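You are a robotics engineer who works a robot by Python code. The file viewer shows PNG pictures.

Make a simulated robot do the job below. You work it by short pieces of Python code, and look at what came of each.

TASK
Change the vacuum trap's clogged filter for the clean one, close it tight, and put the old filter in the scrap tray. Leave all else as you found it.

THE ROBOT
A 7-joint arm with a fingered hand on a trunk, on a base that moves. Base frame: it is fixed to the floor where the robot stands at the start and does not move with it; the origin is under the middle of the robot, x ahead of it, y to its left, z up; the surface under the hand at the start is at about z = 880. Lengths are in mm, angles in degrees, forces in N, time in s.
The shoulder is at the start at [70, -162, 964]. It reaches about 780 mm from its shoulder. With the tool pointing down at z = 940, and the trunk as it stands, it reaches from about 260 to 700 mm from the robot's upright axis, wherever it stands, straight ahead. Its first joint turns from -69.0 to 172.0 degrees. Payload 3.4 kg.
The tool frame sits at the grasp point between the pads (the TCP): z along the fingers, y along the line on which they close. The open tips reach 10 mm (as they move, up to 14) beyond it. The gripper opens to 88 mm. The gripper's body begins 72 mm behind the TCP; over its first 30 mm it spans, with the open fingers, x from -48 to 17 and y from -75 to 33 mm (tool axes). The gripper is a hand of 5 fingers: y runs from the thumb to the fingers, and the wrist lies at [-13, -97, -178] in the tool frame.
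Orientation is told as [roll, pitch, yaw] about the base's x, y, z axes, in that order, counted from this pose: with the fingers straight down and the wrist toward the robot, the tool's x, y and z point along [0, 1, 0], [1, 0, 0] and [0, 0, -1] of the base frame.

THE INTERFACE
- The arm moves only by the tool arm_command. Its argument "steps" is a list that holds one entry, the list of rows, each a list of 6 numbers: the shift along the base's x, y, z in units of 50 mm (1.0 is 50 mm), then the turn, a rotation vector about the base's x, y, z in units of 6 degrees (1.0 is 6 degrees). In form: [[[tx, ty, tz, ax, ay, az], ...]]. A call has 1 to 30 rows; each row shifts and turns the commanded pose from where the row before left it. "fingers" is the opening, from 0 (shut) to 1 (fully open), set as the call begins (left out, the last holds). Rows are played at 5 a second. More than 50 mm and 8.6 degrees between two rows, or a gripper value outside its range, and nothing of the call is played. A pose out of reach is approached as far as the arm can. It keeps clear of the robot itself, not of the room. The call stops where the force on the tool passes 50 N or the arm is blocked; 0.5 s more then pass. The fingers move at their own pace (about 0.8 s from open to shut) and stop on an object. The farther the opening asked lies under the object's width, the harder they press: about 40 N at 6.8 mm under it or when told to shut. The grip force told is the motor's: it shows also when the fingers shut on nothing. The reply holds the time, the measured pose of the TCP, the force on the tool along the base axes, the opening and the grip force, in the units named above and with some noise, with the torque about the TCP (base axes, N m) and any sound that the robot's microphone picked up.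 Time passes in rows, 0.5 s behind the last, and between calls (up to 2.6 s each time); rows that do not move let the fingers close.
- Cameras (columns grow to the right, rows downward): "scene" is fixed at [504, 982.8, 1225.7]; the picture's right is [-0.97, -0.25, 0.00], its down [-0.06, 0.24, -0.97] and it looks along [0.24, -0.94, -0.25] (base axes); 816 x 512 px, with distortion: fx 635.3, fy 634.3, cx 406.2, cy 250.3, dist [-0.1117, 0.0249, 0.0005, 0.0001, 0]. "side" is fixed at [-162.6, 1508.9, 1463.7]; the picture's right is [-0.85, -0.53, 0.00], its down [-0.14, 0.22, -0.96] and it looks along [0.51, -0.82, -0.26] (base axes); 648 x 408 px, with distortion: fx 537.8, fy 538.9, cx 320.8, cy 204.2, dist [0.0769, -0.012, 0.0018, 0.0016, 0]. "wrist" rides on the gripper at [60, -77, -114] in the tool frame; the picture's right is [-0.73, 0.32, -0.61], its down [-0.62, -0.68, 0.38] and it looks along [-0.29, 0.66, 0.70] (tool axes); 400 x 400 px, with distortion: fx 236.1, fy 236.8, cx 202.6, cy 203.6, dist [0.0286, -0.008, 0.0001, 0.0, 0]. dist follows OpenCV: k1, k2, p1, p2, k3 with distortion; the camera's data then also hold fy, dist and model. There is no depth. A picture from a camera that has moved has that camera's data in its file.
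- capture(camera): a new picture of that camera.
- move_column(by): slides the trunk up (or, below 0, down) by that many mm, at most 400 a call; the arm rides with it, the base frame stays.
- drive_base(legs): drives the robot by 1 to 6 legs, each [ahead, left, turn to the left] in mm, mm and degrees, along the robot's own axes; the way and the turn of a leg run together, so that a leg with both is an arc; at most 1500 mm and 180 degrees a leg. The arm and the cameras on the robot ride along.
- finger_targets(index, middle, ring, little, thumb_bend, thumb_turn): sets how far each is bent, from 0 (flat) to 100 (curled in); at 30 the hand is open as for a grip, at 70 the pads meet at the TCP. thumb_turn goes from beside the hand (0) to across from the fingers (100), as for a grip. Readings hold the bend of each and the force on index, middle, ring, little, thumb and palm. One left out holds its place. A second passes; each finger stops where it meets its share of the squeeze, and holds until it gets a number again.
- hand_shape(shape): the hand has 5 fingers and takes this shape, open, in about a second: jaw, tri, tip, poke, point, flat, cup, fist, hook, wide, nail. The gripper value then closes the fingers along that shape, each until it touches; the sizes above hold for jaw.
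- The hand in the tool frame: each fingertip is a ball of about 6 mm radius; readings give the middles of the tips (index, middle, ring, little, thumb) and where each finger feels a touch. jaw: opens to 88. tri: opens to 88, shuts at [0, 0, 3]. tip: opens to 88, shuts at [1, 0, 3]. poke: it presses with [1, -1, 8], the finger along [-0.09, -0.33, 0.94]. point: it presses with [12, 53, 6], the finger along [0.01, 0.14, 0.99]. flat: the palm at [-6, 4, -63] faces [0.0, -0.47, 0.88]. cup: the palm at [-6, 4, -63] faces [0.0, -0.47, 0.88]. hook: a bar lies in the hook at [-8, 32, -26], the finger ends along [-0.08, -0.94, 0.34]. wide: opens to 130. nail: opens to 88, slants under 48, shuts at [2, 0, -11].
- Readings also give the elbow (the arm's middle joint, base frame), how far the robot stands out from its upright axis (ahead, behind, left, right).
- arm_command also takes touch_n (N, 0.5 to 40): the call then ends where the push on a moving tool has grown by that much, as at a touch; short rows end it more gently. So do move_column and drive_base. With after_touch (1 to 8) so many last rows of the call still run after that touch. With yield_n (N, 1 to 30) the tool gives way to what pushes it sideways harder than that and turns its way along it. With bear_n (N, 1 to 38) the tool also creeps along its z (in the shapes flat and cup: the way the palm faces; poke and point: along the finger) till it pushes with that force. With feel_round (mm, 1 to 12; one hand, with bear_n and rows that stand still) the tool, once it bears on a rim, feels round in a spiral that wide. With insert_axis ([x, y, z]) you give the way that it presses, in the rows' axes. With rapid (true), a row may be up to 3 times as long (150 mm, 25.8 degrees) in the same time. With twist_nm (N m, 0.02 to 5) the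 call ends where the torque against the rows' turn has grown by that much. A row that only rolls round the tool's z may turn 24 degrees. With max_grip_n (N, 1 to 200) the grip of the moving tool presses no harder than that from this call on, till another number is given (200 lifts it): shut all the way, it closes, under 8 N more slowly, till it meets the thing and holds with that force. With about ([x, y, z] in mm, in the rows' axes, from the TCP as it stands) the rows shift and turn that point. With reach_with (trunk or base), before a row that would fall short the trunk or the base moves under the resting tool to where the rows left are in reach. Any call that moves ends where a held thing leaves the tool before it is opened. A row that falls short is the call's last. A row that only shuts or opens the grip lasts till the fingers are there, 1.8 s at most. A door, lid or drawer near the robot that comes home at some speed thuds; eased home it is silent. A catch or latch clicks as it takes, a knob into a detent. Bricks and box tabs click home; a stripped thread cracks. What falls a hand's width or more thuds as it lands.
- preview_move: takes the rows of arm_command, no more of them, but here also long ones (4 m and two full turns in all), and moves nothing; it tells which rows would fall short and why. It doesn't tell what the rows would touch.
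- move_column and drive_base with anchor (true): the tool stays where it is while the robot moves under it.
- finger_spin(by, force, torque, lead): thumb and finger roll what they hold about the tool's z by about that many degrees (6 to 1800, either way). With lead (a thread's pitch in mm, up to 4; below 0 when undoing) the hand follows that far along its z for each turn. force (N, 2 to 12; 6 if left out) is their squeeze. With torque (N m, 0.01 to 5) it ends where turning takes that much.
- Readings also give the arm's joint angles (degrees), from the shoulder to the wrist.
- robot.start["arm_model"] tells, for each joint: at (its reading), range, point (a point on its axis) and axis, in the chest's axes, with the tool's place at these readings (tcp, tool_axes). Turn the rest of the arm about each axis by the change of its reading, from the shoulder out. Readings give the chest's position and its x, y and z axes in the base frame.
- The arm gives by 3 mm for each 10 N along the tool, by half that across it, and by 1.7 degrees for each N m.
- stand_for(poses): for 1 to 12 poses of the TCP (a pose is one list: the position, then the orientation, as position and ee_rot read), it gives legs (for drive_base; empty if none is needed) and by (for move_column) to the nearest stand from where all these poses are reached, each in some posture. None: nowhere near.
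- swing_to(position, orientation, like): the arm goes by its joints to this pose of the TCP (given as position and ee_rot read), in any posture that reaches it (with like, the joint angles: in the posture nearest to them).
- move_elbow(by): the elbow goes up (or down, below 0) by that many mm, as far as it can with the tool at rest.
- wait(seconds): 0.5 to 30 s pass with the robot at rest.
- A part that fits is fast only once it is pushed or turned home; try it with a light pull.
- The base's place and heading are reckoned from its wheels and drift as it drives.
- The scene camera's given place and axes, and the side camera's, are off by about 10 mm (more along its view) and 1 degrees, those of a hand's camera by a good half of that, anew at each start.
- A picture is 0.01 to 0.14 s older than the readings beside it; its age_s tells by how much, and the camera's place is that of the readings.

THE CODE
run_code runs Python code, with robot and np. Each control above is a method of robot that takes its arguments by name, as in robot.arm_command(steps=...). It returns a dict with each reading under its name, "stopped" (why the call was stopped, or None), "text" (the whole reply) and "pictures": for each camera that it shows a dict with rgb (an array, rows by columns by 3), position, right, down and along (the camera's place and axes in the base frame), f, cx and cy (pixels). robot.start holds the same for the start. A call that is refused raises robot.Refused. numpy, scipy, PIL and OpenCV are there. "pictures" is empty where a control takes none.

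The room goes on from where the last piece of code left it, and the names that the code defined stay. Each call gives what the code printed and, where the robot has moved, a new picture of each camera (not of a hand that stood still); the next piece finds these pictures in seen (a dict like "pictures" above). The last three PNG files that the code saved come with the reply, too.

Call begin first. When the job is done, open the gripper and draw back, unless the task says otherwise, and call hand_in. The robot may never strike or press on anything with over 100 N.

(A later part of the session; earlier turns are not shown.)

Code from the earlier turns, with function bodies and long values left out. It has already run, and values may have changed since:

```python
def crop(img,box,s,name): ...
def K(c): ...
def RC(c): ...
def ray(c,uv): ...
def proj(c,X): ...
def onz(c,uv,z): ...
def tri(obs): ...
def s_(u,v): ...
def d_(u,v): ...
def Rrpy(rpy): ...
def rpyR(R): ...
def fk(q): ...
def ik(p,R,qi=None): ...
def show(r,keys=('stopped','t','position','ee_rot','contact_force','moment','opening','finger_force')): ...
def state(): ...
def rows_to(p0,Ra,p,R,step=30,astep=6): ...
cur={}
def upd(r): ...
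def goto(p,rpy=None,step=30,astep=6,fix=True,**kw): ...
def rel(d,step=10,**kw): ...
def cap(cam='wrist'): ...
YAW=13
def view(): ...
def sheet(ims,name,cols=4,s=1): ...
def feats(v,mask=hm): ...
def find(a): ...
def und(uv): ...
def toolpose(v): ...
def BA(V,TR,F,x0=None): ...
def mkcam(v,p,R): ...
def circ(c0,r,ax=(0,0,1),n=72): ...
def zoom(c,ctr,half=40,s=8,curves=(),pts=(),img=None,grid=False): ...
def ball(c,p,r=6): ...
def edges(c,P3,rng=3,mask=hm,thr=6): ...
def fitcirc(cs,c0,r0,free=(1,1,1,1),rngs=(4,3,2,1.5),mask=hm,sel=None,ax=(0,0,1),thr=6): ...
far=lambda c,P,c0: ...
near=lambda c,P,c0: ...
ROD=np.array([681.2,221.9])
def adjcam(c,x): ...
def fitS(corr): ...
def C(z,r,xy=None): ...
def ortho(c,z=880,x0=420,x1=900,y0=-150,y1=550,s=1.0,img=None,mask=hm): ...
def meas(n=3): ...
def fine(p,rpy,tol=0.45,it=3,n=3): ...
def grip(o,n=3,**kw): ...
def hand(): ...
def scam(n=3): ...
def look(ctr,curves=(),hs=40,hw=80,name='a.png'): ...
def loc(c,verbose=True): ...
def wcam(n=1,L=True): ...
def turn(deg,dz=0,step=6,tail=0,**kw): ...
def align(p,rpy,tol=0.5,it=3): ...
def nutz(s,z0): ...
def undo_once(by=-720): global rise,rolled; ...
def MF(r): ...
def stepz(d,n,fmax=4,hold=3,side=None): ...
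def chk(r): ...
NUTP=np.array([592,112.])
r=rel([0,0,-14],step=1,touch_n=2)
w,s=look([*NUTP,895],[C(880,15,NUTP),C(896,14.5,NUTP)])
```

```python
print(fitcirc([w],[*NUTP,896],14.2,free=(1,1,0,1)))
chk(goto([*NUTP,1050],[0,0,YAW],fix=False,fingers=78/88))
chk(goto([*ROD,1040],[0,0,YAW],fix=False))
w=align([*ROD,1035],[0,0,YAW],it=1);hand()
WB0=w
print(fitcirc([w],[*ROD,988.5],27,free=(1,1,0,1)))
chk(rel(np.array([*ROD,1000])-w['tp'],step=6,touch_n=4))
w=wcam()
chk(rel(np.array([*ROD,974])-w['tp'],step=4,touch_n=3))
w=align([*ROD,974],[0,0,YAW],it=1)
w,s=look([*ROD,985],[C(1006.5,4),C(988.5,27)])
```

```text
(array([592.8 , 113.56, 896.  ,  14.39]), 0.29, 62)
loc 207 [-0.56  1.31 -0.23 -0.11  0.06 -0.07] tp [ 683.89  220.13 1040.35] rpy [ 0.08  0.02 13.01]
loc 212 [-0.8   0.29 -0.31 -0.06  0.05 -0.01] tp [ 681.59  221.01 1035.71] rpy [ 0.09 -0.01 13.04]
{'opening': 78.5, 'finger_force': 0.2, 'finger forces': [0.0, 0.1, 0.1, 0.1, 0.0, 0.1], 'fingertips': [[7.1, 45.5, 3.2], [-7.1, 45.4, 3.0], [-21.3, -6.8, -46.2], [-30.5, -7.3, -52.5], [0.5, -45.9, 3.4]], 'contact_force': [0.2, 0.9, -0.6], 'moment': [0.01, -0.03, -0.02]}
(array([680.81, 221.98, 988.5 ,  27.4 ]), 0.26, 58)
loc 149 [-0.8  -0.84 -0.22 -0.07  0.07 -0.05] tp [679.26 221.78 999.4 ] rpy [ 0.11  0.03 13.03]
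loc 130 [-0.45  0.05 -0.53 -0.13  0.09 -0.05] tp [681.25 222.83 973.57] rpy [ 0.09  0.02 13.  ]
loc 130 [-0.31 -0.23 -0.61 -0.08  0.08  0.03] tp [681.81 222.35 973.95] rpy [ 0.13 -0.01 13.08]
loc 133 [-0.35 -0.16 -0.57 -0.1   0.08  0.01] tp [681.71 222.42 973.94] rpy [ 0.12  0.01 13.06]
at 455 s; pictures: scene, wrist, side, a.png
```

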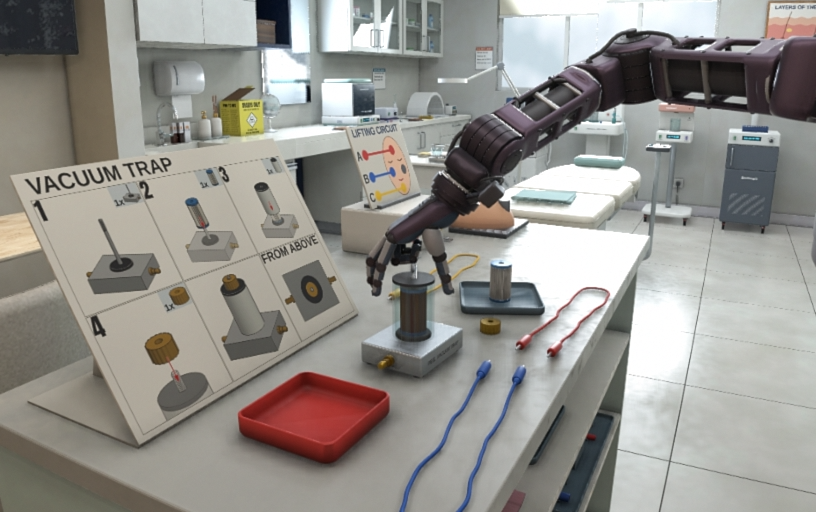

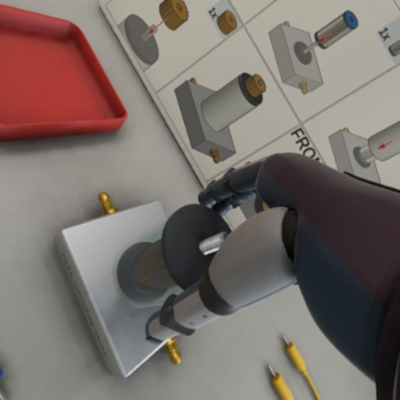

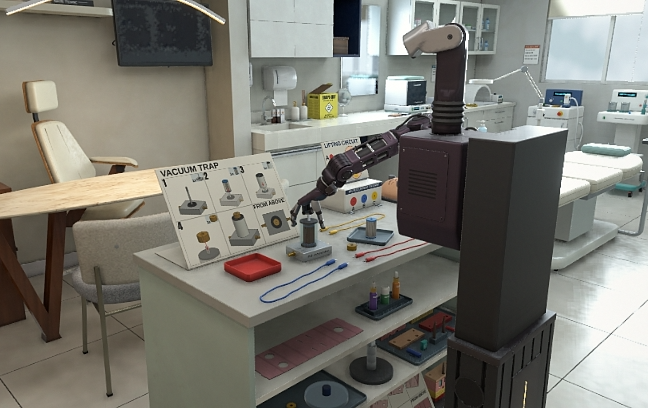

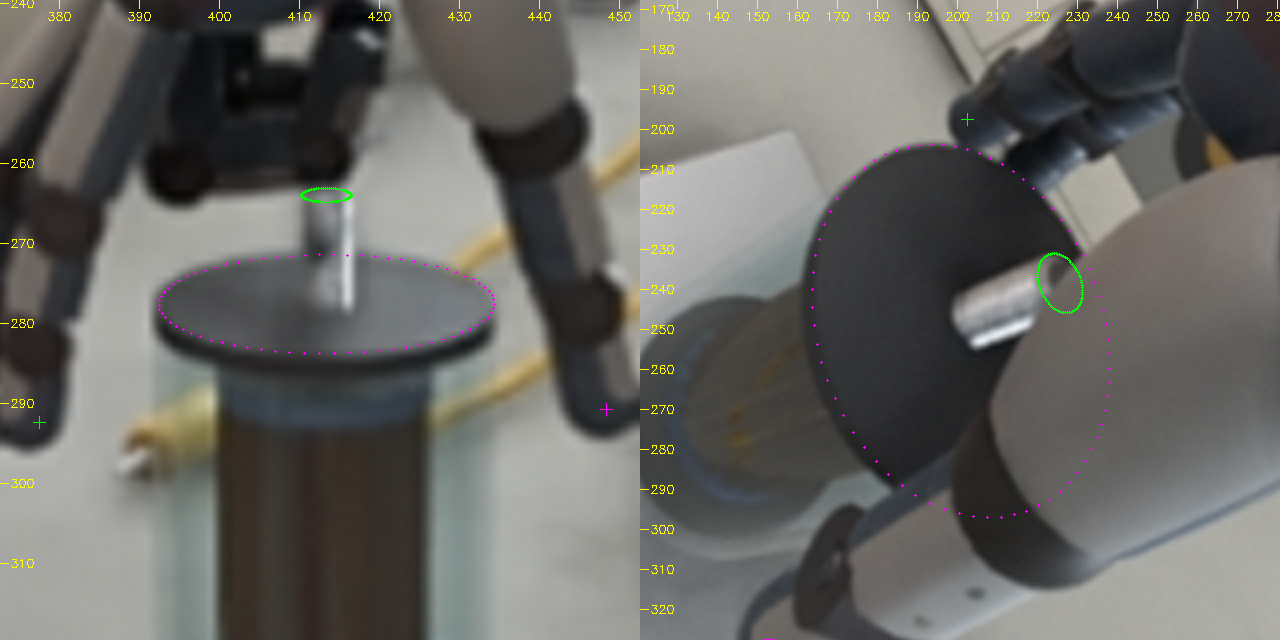

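```python
rel([-0.8,-0.9,0])
r=grip(0,8,max_grip_n=12);print(r['text'])
WB1=wcam()
ok=stepz([0,0,2],4)
w,s=look([*ROD,965],[C(1006.5,4),C(988.5,27)],hs=64);hand()
```

```text
t: 459.1
position: [680.6, 222.4, 973.7]
ee_rot: [0.2, -0.1, 13.1]
contact_force: [0.6, -0.8, 1.1]
mean force: [0.51, 0.08, 0.07]
moment: [-0.03, 0.0, 0.0]
opening: 46.7
finger_force: 12.1
shape: tri
bend: [50.0, 51.0, 100.0, 100.0, 48.0, 100.0]
finger forces: [6.1, 5.7, 0.0, 0.1, 10.8, 0.0]
fingertips: [[7.6, 28.6, 3.1], [-8.8, 26.6, 2.8], [-21.5, -5.0, -53.9], [-31.1, -5.9, -58.3], [0.7, -32.1, 2.8]]
touch: [[7.0, 25.4, 1.9], [-7.4, 23.7, 2.8], -, -, [1.8, -27.8, 2.5]]
joint angles: [97.4, 40.0, -116.6, 102.2, 58.8, -40.6, 55.3]
elbow: [407.1, 31.1, 1252.4]
joints allow a turn about the tool's z of: [120.0, -10.0]
trunk travel left (down, up): [-716.0, 224.0]
robot x, y, heading: [165.0, 431.0, -12.2]
stands out: [606.0, 261.0, 261.0, 416.0]
chest position: [165.3, 426.6, 1232.1]
chest axes: [[0.9774, -0.2114, -0.0012], [0.2114, 0.9774, 0.0015], [0.0008, -0.0017, 1.0]]
loc 129 [ 0.17  0.1  -0.15 -0.06  0.06 -0.01] tp [680.49 221.72 974.12] rpy [ 0.13 -0.02 13.05]
0 [680.3, 221.3, 976.7] [ 1.11  0.27 -0.64] [-0.03, 0.02, -0.01] 46.6 
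1 [681.5, 220.5, 977.9] [ 1.4  -0.02 -0.72] [-0.02, -0.01, -0.02] 45.1 
2 [680.9, 222.0, 978.9] [ 1.62 -0.22 -1.03] [-0.01, 0.04, 0.0] 45.4 
3 [679.1, 221.5, 981.1] [ 2.18  0.71 -0.89] [0.02, 0.02, 0.03] 45.4 
loc 133 [ 0.34 -0.24  0.28 -0.05  0.03 -0.02] tp [680.17 220.84 980.88] rpy [ 0.11  0.03 13.06]
{'opening': 45.4, 'finger_force': 12.2, 'finger forces': [6.6, 6.1, 0.0, 0.0, 10.3, 0.0], 'fingertips': [[7.5, 28.0, 4.0], [-8.4, 27.3, 3.3], [-20.7, -4.0, -54.9], [-30.8, -4.8, -58.8], [0.0, -32.4, 2.1]], 'contact_force': [2.1, 0.2, -0.6], 'moment': [-0.01, -0.01, 0.01]}
at 464 s; pictures: scene, wrist, side, a.png
```

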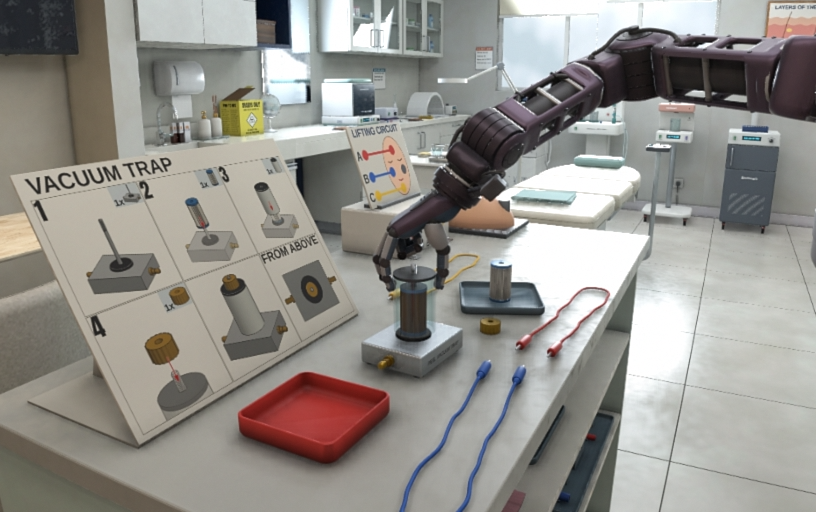

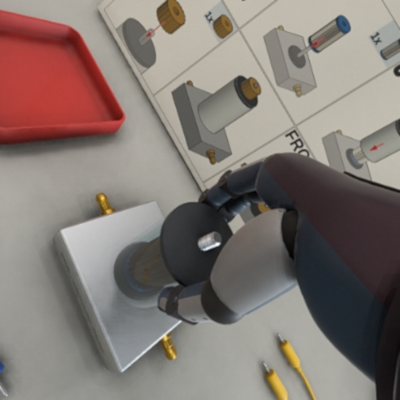

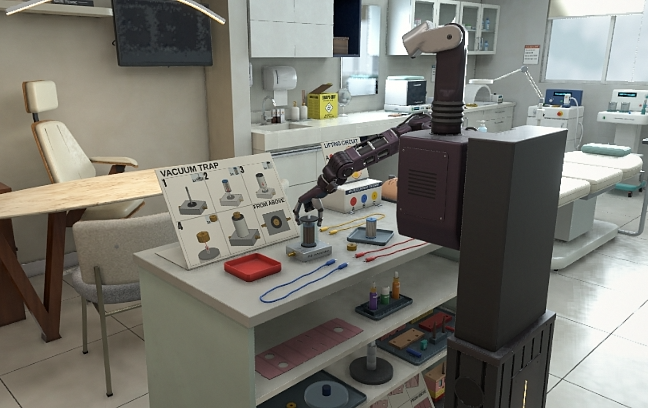

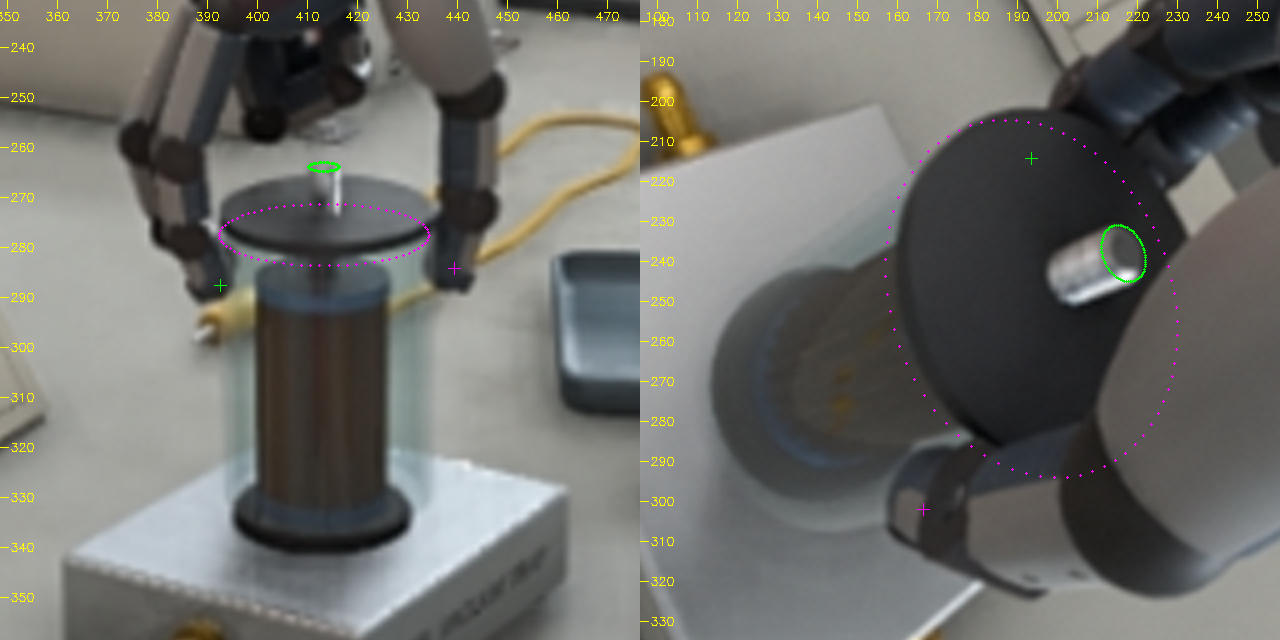

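```python
stepz([1.4,0.5,0],1)
ok=stepz([0,0,3],5)
WB2=wcam();SB2=scam()
if ok:
    for k in range(3):
        r=chk(rel([0,0,31],step=5,touch_n=4));w=wcam();print(cur['F'])
        e=np.r_[ROD-w['tp'][:2],0]
        if np.abs(e).max()>1.2: rel(e)
w,s=look([*ROD,1030],[C(1006.5,4),C(977,17.3)],hs=64);hand()
```

```text
0 [680.3, 220.9, 981.7] [ 0.35  0.09 -0.64] [0.0, -0.01, 0.0] 45.5 
0 [681.0, 221.4, 984.7] [ 0.01 -0.15 -0.1 ] [0.0, 0.0, -0.01] 45.5 
1 [681.8, 221.2, 988.0] [-0.26 -0.12 -0.4 ] [0.02, -0.01, 0.03] 45.5 
2 [682.3, 222.6, 990.6] [-0.03  0.4  -0.57] [0.03, 0.01, -0.02] 45.5 
3 [681.5, 222.0, 994.6] [ 0.    0.27 -0.82] [0.01, 0.01, 0.0] 45.9 
4 [682.9, 222.6, 997.7] [-0.22  0.02 -0.64] [0.02, 0.02, -0.02] 46.5 
loc 154 [-0.56  0.09 -0.2  -0.04  0.08 -0.03] tp [682.64 221.96 997.63] rpy [ 0.12  0.05 13.06]
loc 175 [ 0.18  1.11  0.57 -0.07  0.02 -0.03] tp [ 682.    220.52 1027.87] rpy [ 0.1   0.05 13.02]
[ 0.4  0.7 -0.6]
loc 249 [-0.36  0.95  0.08 -0.06  0.03 -0.05] tp [ 680.98  221.72 1058.25] rpy [ 0.07  0.02 13.  ]
[ 0.   0.5 -0.4]
loc 262 [-0.21  0.27 -0.05 -0.06 -0.03 -0.02] tp [ 680.24  222.31 1090.22] rpy [ 0.07 -0.04 13.02]
[ 0.1  0.5 -1.1]
loc 248 [-0.18  0.38  0.08 -0.07 -0.01 -0.04] tp [ 680.25  222.37 1090.24] rpy [ 0.07 -0.01 13.01]
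{'opening': 46.0, 'finger_force': 11.6, 'finger forces': [6.7, 5.5, 0.1, 0.0, 11.1, 0.0], 'fingertips': [[6.4, 28.7, 4.0], [-7.2, 26.8, 3.8], [-20.7, -4.0, -54.9], [-30.8, -4.8, -58.8], [0.3, -32.0, 2.8]], 'contact_force': [-0.1, 0.0, -0.3], 'moment': [-0.01, 0.02, 0.02]}
at 479 s; pictures: scene, wrist, side, a.png
```

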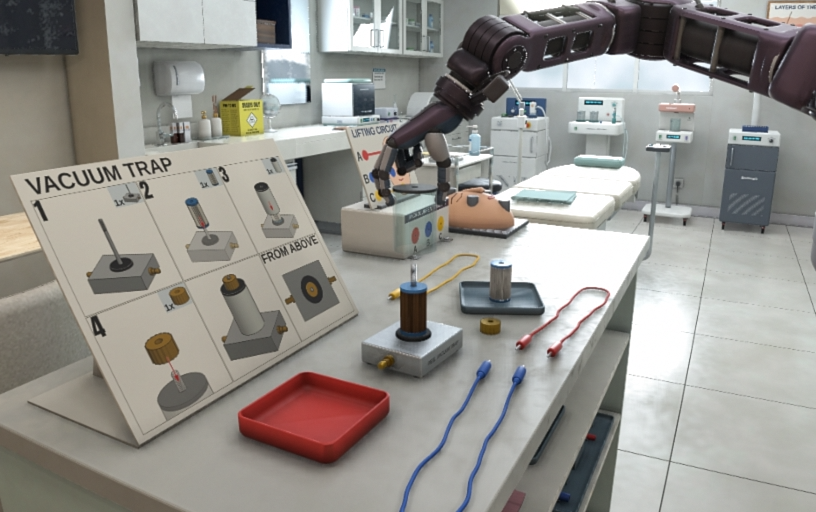

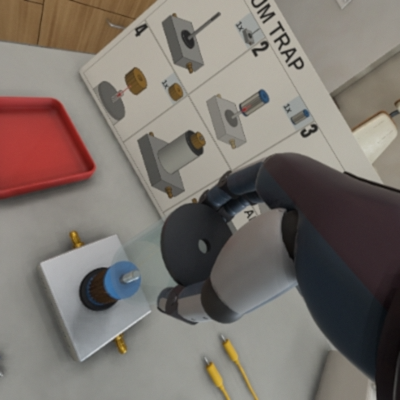

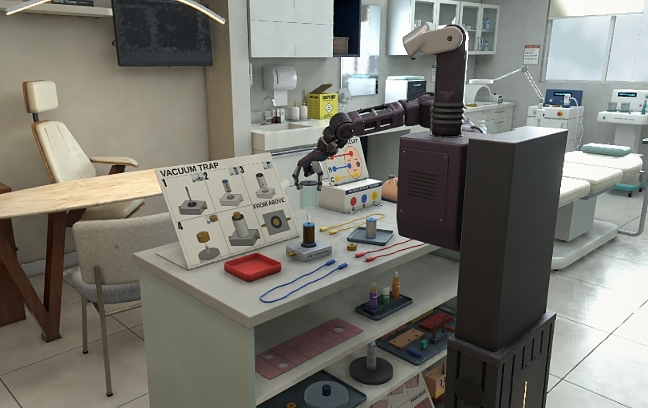

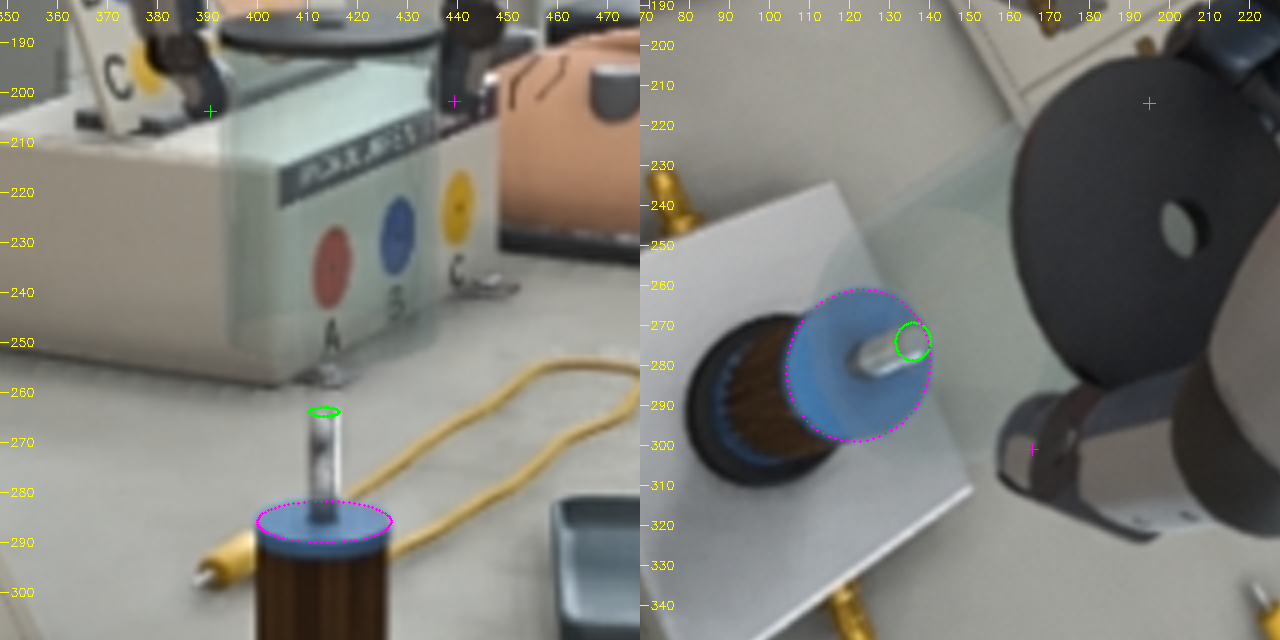

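```python
WB3=w
BOWLP=np.array([686,90.])
chk(rel([0,0,8]))
chk(goto([*BOWLP,1098],[0,0,YAW],step=15,fix=False))
chk(goto([*BOWLP,1000],[0,0,YAW],step=15,fix=False))
chk(goto([*BOWLP,955],[0,0,YAW],step=5,fix=False,touch_n=3))
r=rel([0,0,-15],step=1,touch_n=2);show(r)
w,s=look([*BOWLP,930],[C(880,27,BOWLP),C(959,27,BOWLP)],hs=64);hand()
```

```text
{'stopped': "stopped in row 15: the force on the tool changed by as much as was asked; the commanded pose now lies on the row's line, as far along as the tool got", 't': 489.0, 'position': [685.6, 91.6, 944.3], 'ee_rot': [0.5, 0.2, 13.1], 'contact_force': [-0.4, -0.5, -0.2], 'moment': [0.04, -0.01, -0.02], 'opening': 44.7, 'finger_force': 12.0}
loc 54 [-1.27  0.06  0.28 -0.06 -0.04  0.01] tp [684.79  90.68 944.39] rpy [ 0.35  0.16 13.03]
{'opening': 44.7, 'finger_force': 12.4, 'finger forces': [6.4, 6.1, 0.0, 0.0, 11.7, 0.1], 'fingertips': [[6.4, 28.7, 4.0], [-7.2, 26.8, 3.8], [-20.7, -4.0, -54.9], [-30.8, -4.8, -58.8], [1.0, -32.5, 2.8]], 'contact_force': [0.2, -0.2, 1.0], 'moment': [0.0, 0.01, -0.02]}
at 489 s; pictures: scene, wrist, side, a.png
```

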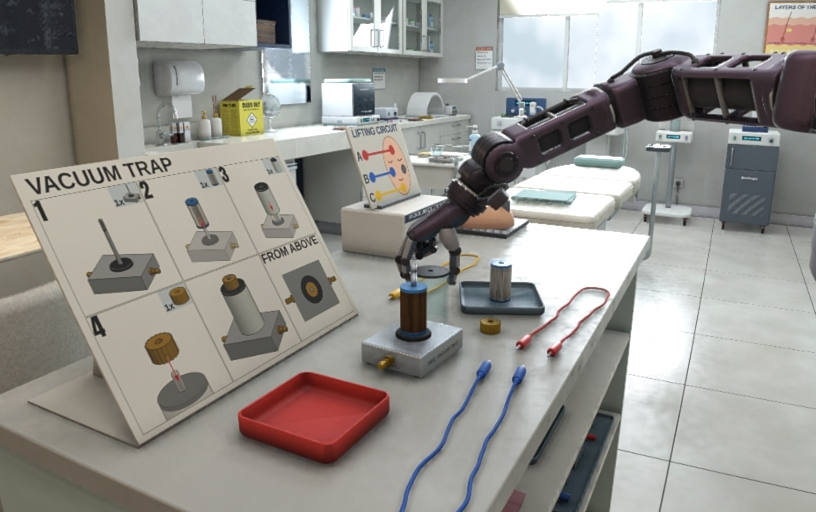

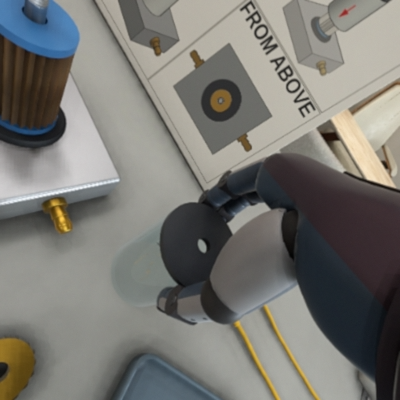

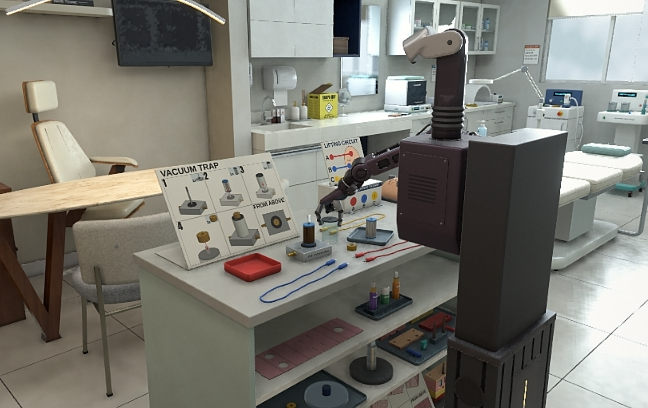

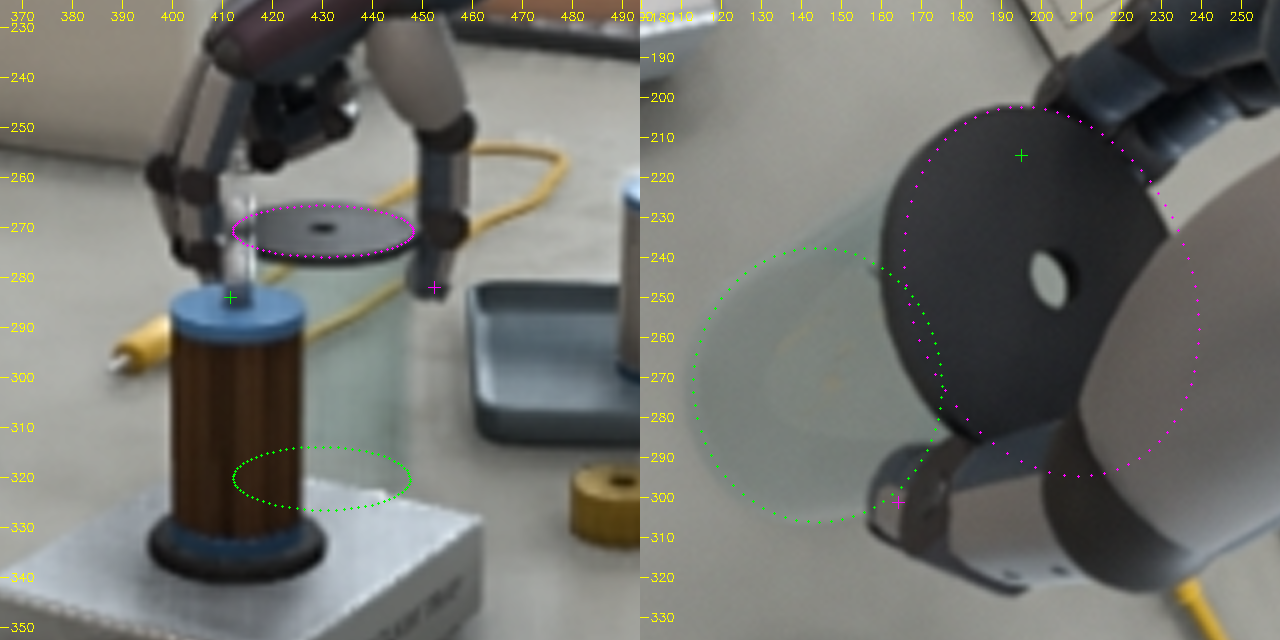

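```python
grip(78/88,5);hand()
chk(rel([0,0,45],step=6,touch_n=4))
wb=wcam();fb=fitcirc([wb],[*BOWLP,959],27,free=(1,1,0,1),rngs=(6,3,2));print(fb)
chk(goto([*BOWLP,1050],[0,0,YAW],fix=False))
chk(goto([*ROD,1050],[0,0,YAW],fix=False,fingers=56/88))
w=align([*ROD,1040],[0,0,YAW],it=1);WF0=w
print(fitcirc([w],[*ROD,977],17.3,free=(1,1,0,1)))
w,s=look([*ROD,985],[C(1006.5,4),C(977,17.3),C(959,27,fb[0][:2])],hs=64);hand()
```

```text
{'opening': 79.8, 'finger_force': 0.0, 'finger forces': [0.0, 0.1, 0.0, 0.0, 0.0, 0.0], 'fingertips': [[7.5, 44.7, 4.8], [-7.0, 45.1, 4.3], [-20.7, -5.7, -47.4], [-30.3, -6.2, -52.0], [-0.9, -45.7, 2.7]], 'contact_force': [-0.7, 0.8, -0.5], 'moment': [-0.01, 0.03, 0.03]}
loc 77 [-0.23  0.65  0.45 -0.02 -0.06  0.02] tp [686.03  90.13 989.64] rpy [ 0.43  0.16 13.08]
(array([683.88,  91.41, 959.  ,  27.37]), 0.23, 53)
loc 235 [-0.19  0.12 -0.49 -0.07  0.07 -0.01] tp [ 681.47  222.75 1048.47] rpy [ 0.01 -0.23 13.07]
loc 204 [ 0.42  0.18 -0.57 -0.01  0.05 -0.02] tp [ 680.49  221.6  1039.52] rpy [ 0.08  0.28 13.06]
(array([680.78, 222.17, 977.  ,  17.88]), 0.26, 61)
loc 210 [ 0.44  0.19 -0.54 -0.01  0.06 -0.02] tp [ 680.52  221.61 1039.66] rpy [ 0.07  0.28 13.06]
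{'opening': 56.7, 'finger_force': 0.0, 'finger forces': [0.0, 0.0, 0.0, 0.0, 0.1, 0.0], 'fingertips': [[7.7, 34.2, 4.7], [-6.9, 33.8, 2.6], [-20.4, -6.3, -45.6], [-29.7, -6.9, -51.6], [0.5, -34.4, 3.7]], 'contact_force': [1.0, 0.2, 1.1], 'moment': [0.0, -0.01, 0.02]}
at 499 s; pictures: scene, wrist, side, a.png
```

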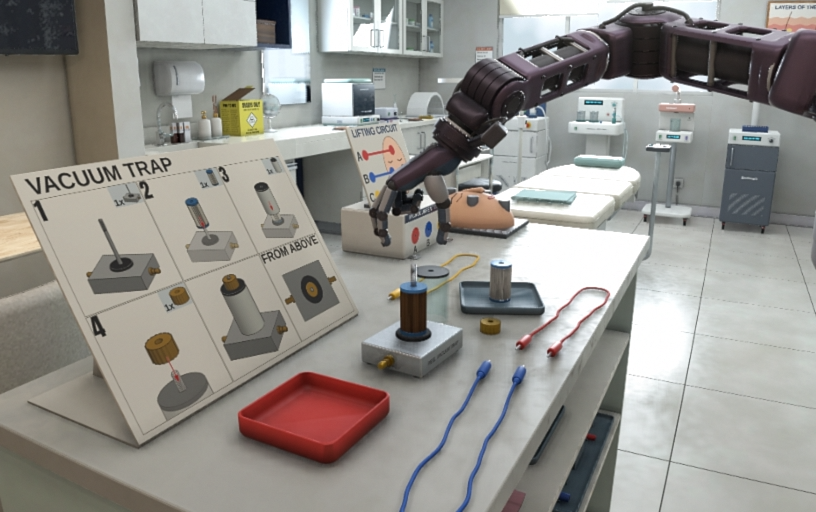

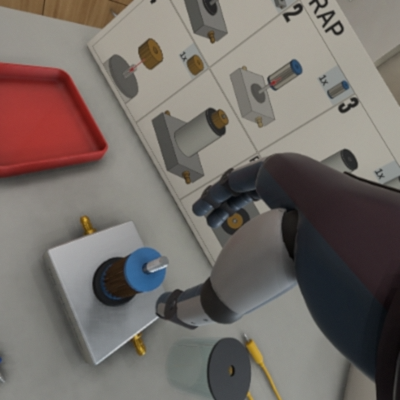

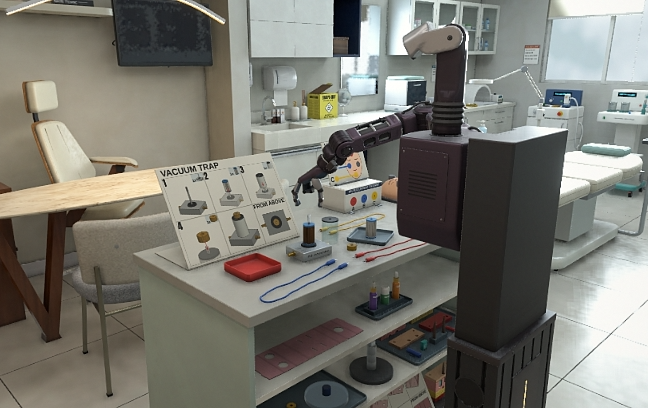

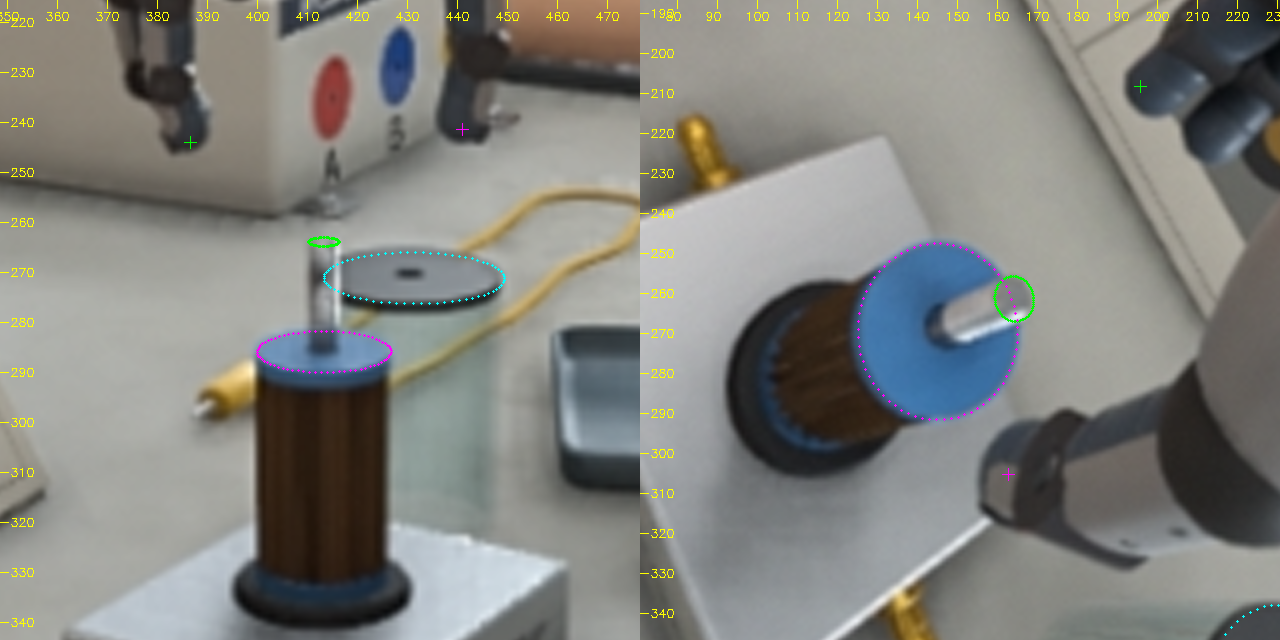

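```python
chk(rel(np.array([*ROD,990])-w['tp'],step=8,touch_n=4));w=wcam()
chk(rel(np.array([*ROD,968])-w['tp'],step=4,touch_n=3))
w=align([*ROD,968],[0,0,YAW],it=2)
r=grip(0,8,max_grip_n=12);print(r['text'])
WF1=wcam()
ok=stepz([0,0,2],4)
w,s=look([*ROD,965],[C(1006.5,4),C(977,17.3)],hs=64);hand()
```

```text
loc 139 [ 0.35  0.67 -0.24 -0.02  0.04 -0.  ] tp [680.38 220.87 991.38] rpy [ 0.08  0.31 13.06]
loc 119 [-0.35  0.81  0.25 -0.04  0.05  0.02] tp [681.56 222.85 968.33] rpy [ 0.07  0.31 13.08]
loc 118 [ 0.18  0.95 -0.27 -0.03  0.02  0.04] tp [681.2  222.28 968.56] rpy [ 0.07  0.28 13.1 ]
loc 119 [-0.87  0.35 -1.1  -0.03  0.04  0.01] tp [681.18 220.77 968.29] rpy [-0.3  -0.14 13.14]
t: 509.4
position: [681.5, 221.1, 969.9]
ee_rot: [-0.3, -0.2, 13.2]
contact_force: [0.1, 0.7, 0.1]
mean force: [0.27, 0.17, 0.16]
moment: [0.0, 0.01, 0.01]
opening: 25.2
finger_force: 11.8
shape: tri
bend: [58.0, 61.0, 100.0, 100.0, 56.0, 100.0]
finger forces: [6.9, 4.1, 0.0, 0.1, 10.7, 0.1]
fingertips: [[6.7, 17.0, 4.0], [-8.1, 15.9, 3.5], [-21.1, -5.0, -55.1], [-30.9, -4.9, -58.4], [0.1, -23.0, 2.6]]
touch: [[6.6, 15.5, 3.9], [-5.7, 13.3, 3.4], -, -, [-0.1, -17.9, 1.9]]
joint angles: [94.1, 40.3, -114.5, 101.5, 56.1, -41.2, 55.1]
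elbow: [406.7, 25.3, 1244.7]
joints allow a turn about the tool's z of: [120.0, -10.0]
trunk travel left (down, up): [-725.0, 215.0]
robot x, y, heading: [165.0, 431.0, -12.2]
stands out: [600.0, 261.0, 261.0, 416.0]
chest position: [163.8, 427.1, 1238.0]
chest axes: [[0.9774, -0.2114, -0.001], [0.2114, 0.9774, 0.0015], [0.0007, -0.0017, 1.0]]
loc 129 [-0.86  0.42 -1.26 -0.07  0.02 -0.03] tp [681.34 220.79 968.13] rpy [-0.34 -0.15 13.09]
0 [681.6, 220.9, 969.1] [ 1.87 -0.72 -0.88] [0.01, -0.01, -0.03] 24.9 
1 [681.1, 220.9, 971.9] [ 0.47 -0.42 -0.55] [-0.02, 0.02, 0.02] 24.8 
2 [681.9, 222.5, 973.7] [ 1.59 -1.17 -0.95] [0.02, 0.0, 0.0] 24.8 
3 [680.8, 221.2, 975.8] [-0.01 -1.2  -0.26] [0.01, 0.0, 0.02] 23.4 
loc 123 [-0.13  0.83 -0.77 -0.02  0.01 -0.04] tp [681.54 221.52 974.94] rpy [-0.31 -0.17 13.1 ]
{'opening': 23.4, 'finger_force': 12.4, 'finger forces': [7.5, 4.8, 0.0, 0.0, 11.5, 0.0], 'fingertips': [[6.5, 17.6, 4.0], [-8.1, 15.9, 3.5], [-21.7, -3.5, -54.7], [-30.9, -4.9, -58.4], [-0.2, -21.9, 2.8]], 'contact_force': [0.5, -1.4, 0.3], 'moment': [0.03, 0.01, 0.03]}
at 514 s; pictures: scene, wrist, side, a.png
```

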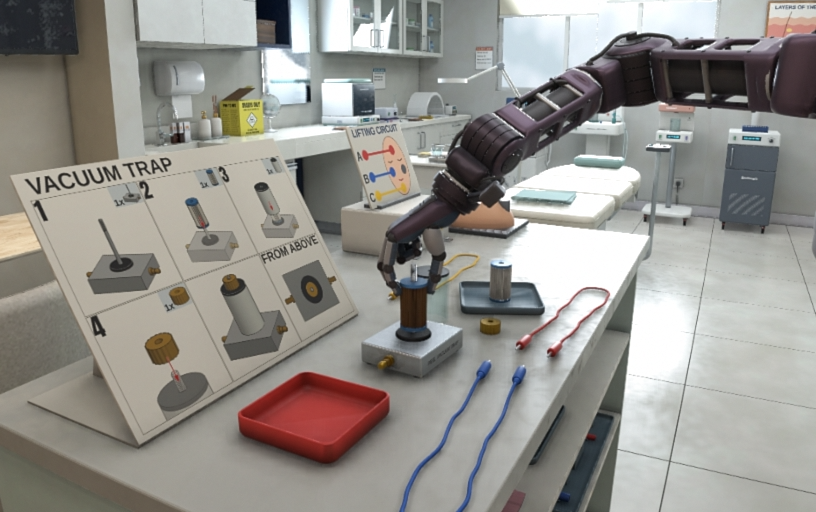

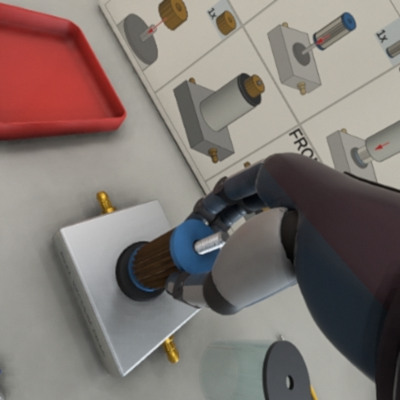

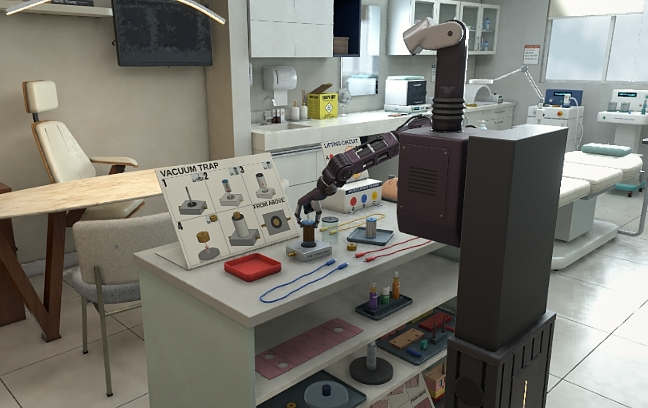

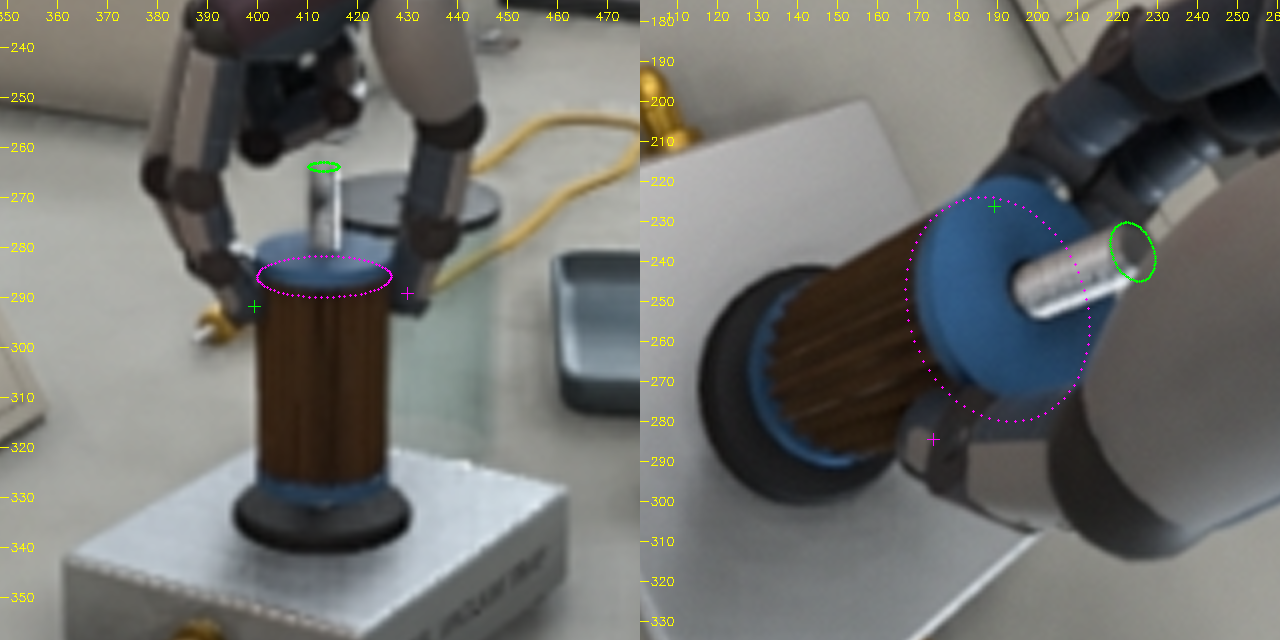

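```python
def slide(dz,n,fmax=5,gain=0.35,hold=3):
    f=np.zeros(3)
    for k in range(n):
        c=np.clip(np.where(np.abs(f[:2])>0.5,f[:2],0)*gain,-1,1)
        r=upd(robot.arm_command(steps=[[[float(c[0]/50),float(c[1]/50),dz/100,0,0,0],[0,0,dz/100,0,0,0]]+[[0]*6]*hold]))
        f=MF(r);print(k,r['position'],f,r['moment'],r['opening'],r['stopped'] or '')
        if r['stopped'] or np.linalg.norm(f)>fmax: return False
    return True
ok=slide(6,17)
w,s=look([*ROD,1030],[C(1006.5,4),C(913,23)],hs=64);hand()
```

```text
0 [680.1, 222.0, 981.8] [ 1.27 -1.99 -0.78] [-0.01, -0.04, -0.02] 23.3 
1 [681.5, 220.6, 987.6] [ 1.38 -0.41 -0.66] [0.02, -0.01, -0.01] 23.3 
2 [681.5, 220.5, 994.7] [ 0.44  0.   -0.16] [-0.01, -0.02, 0.03] 23.3 
3 [682.6, 220.4, 998.3] [-0.24  1.02 -0.45] [0.0, 0.0, -0.02] 23.5 
4 [682.2, 222.0, 1005.1] [-0.14 -0.11 -0.4 ] [0.03, -0.03, 0.01] 23.5 
5 [681.8, 220.9, 1013.6] [ 0.01  0.47 -0.22] [0.01, -0.03, -0.01] 24.1 
6 [681.7, 220.4, 1017.2] [ 0.43 -0.3  -0.3 ] [-0.02, -0.03, 0.01] 24.3 
7 [683.2, 220.3, 1023.2] [-0.18  0.1  -0.28] [-0.01, -0.02, -0.01] 24.3 
8 [682.4, 220.2, 1030.1] [ 0.02  0.21 -0.35] [-0.01, 0.01, 0.02] 24.7 
9 [682.0, 220.4, 1035.9] [ 0.04  0.14 -0.26] [0.02, 0.02, -0.02] 24.2 
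10 [682.7, 219.7, 1041.1] [ 0.14 -0.04 -0.01] [-0.02, 0.01, -0.02] 24.1 
11 [681.6, 219.9, 1048.7] [ 0.36  0.41 -0.12] [-0.01, -0.02, 0.02] 23.4 
12 [681.6, 221.1, 1052.6] [-0.16  0.2  -0.22] [-0.01, -0.02, 0.01] 23.4 
13 [680.8, 220.9, 1060.2] [ 0.13  0.09 -0.55] [-0.04, 0.03, -0.02] 23.4 
14 [682.4, 221.2, 1066.1] [-0.12 -0.1  -0.45] [-0.03, 0.01, 0.0] 23.7 
15 [683.4, 222.0, 1070.8] [-0.19  0.26 -0.03] [0.01, 0.01, -0.01] 23.9 
16 [681.8, 221.4, 1078.8] [ 0.01 -0.28 -0.02] [0.02, -0.03, 0.01] 24.0 
loc 239 [-0.58 -0.19 -0.26 -0.03 -0.02 -0.04] tp [ 681.66  220.54 1077.55] rpy [-0.36 -0.21 13.06]
{'opening': 24.0, 'finger_force': 12.1, 'finger forces': [7.5, 4.1, 0.0, 0.0, 11.5, 0.0], 'fingertips': [[5.9, 17.8, 3.5], [-8.1, 15.9, 3.5], [-21.7, -3.5, -54.7], [-30.9, -4.9, -58.4], [0.5, -21.5, 2.8]], 'contact_force': [-0.1, -0.6, -0.1], 'moment': [-0.01, 0.01, 0.0]}
at 534 s; pictures: scene, wrist, side, a.png
```

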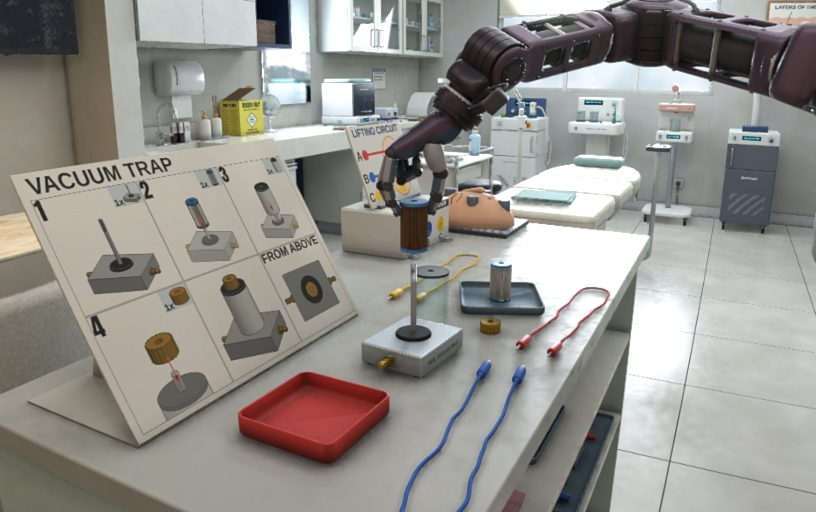

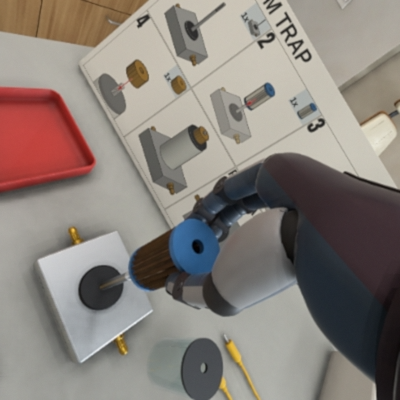

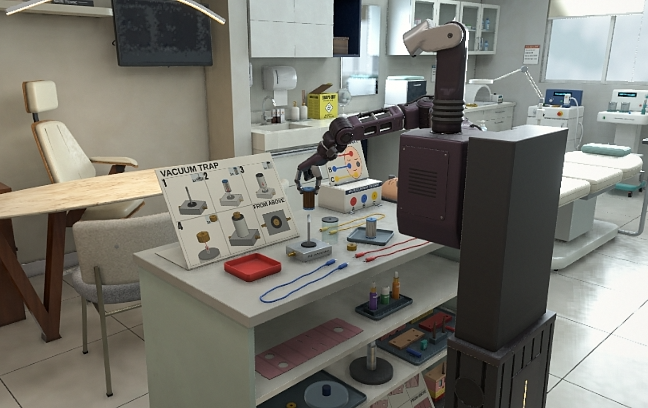

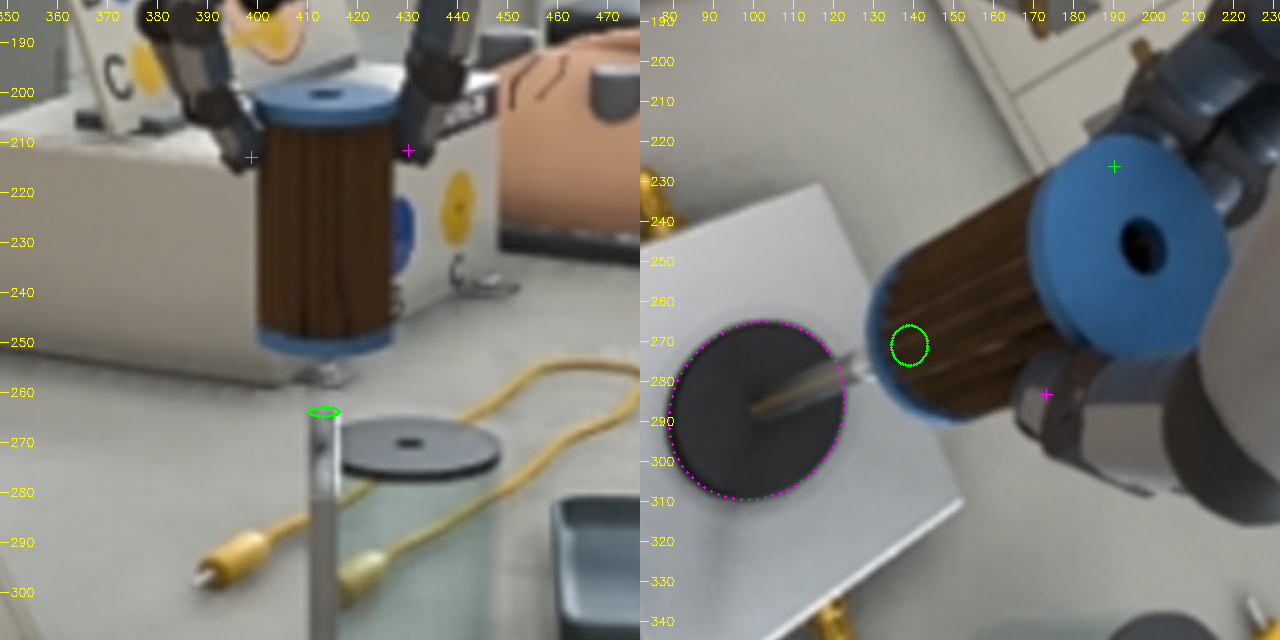

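```python
WF2=w;SF2=s
TRAY=np.array([742,420.])
chk(goto([*TRAY,1078],[0,0,YAW],step=15,fix=False))
chk(goto([*TRAY,985],[0,0,YAW],step=15,fix=False))
w,s=look([*TRAY,900],[C(883,17.3,TRAY)],hs=80,hw=160);hand()
```

```text
loc 20 [ 0.48 -0.03  0.37 -0.11  0.02  0.03] tp [741.73 419.37 983.24] rpy [ 0.17  0.12 13.12]
{'opening': 24.4, 'finger_force': 12.0, 'finger forces': [7.7, 4.7, 0.0, 0.0, 11.3, 0.0], 'fingertips': [[8.1, 17.8, 4.1], [-6.5, 16.1, 3.2], [-21.7, -3.5, -54.7], [-30.9, -4.9, -58.4], [0.5, -21.5, 2.8]], 'contact_force': [0.8, -0.4, -0.4], 'moment': [0.01, 0.01, 0.02]}
at 539 s; pictures: scene, wrist, side, a.png
```

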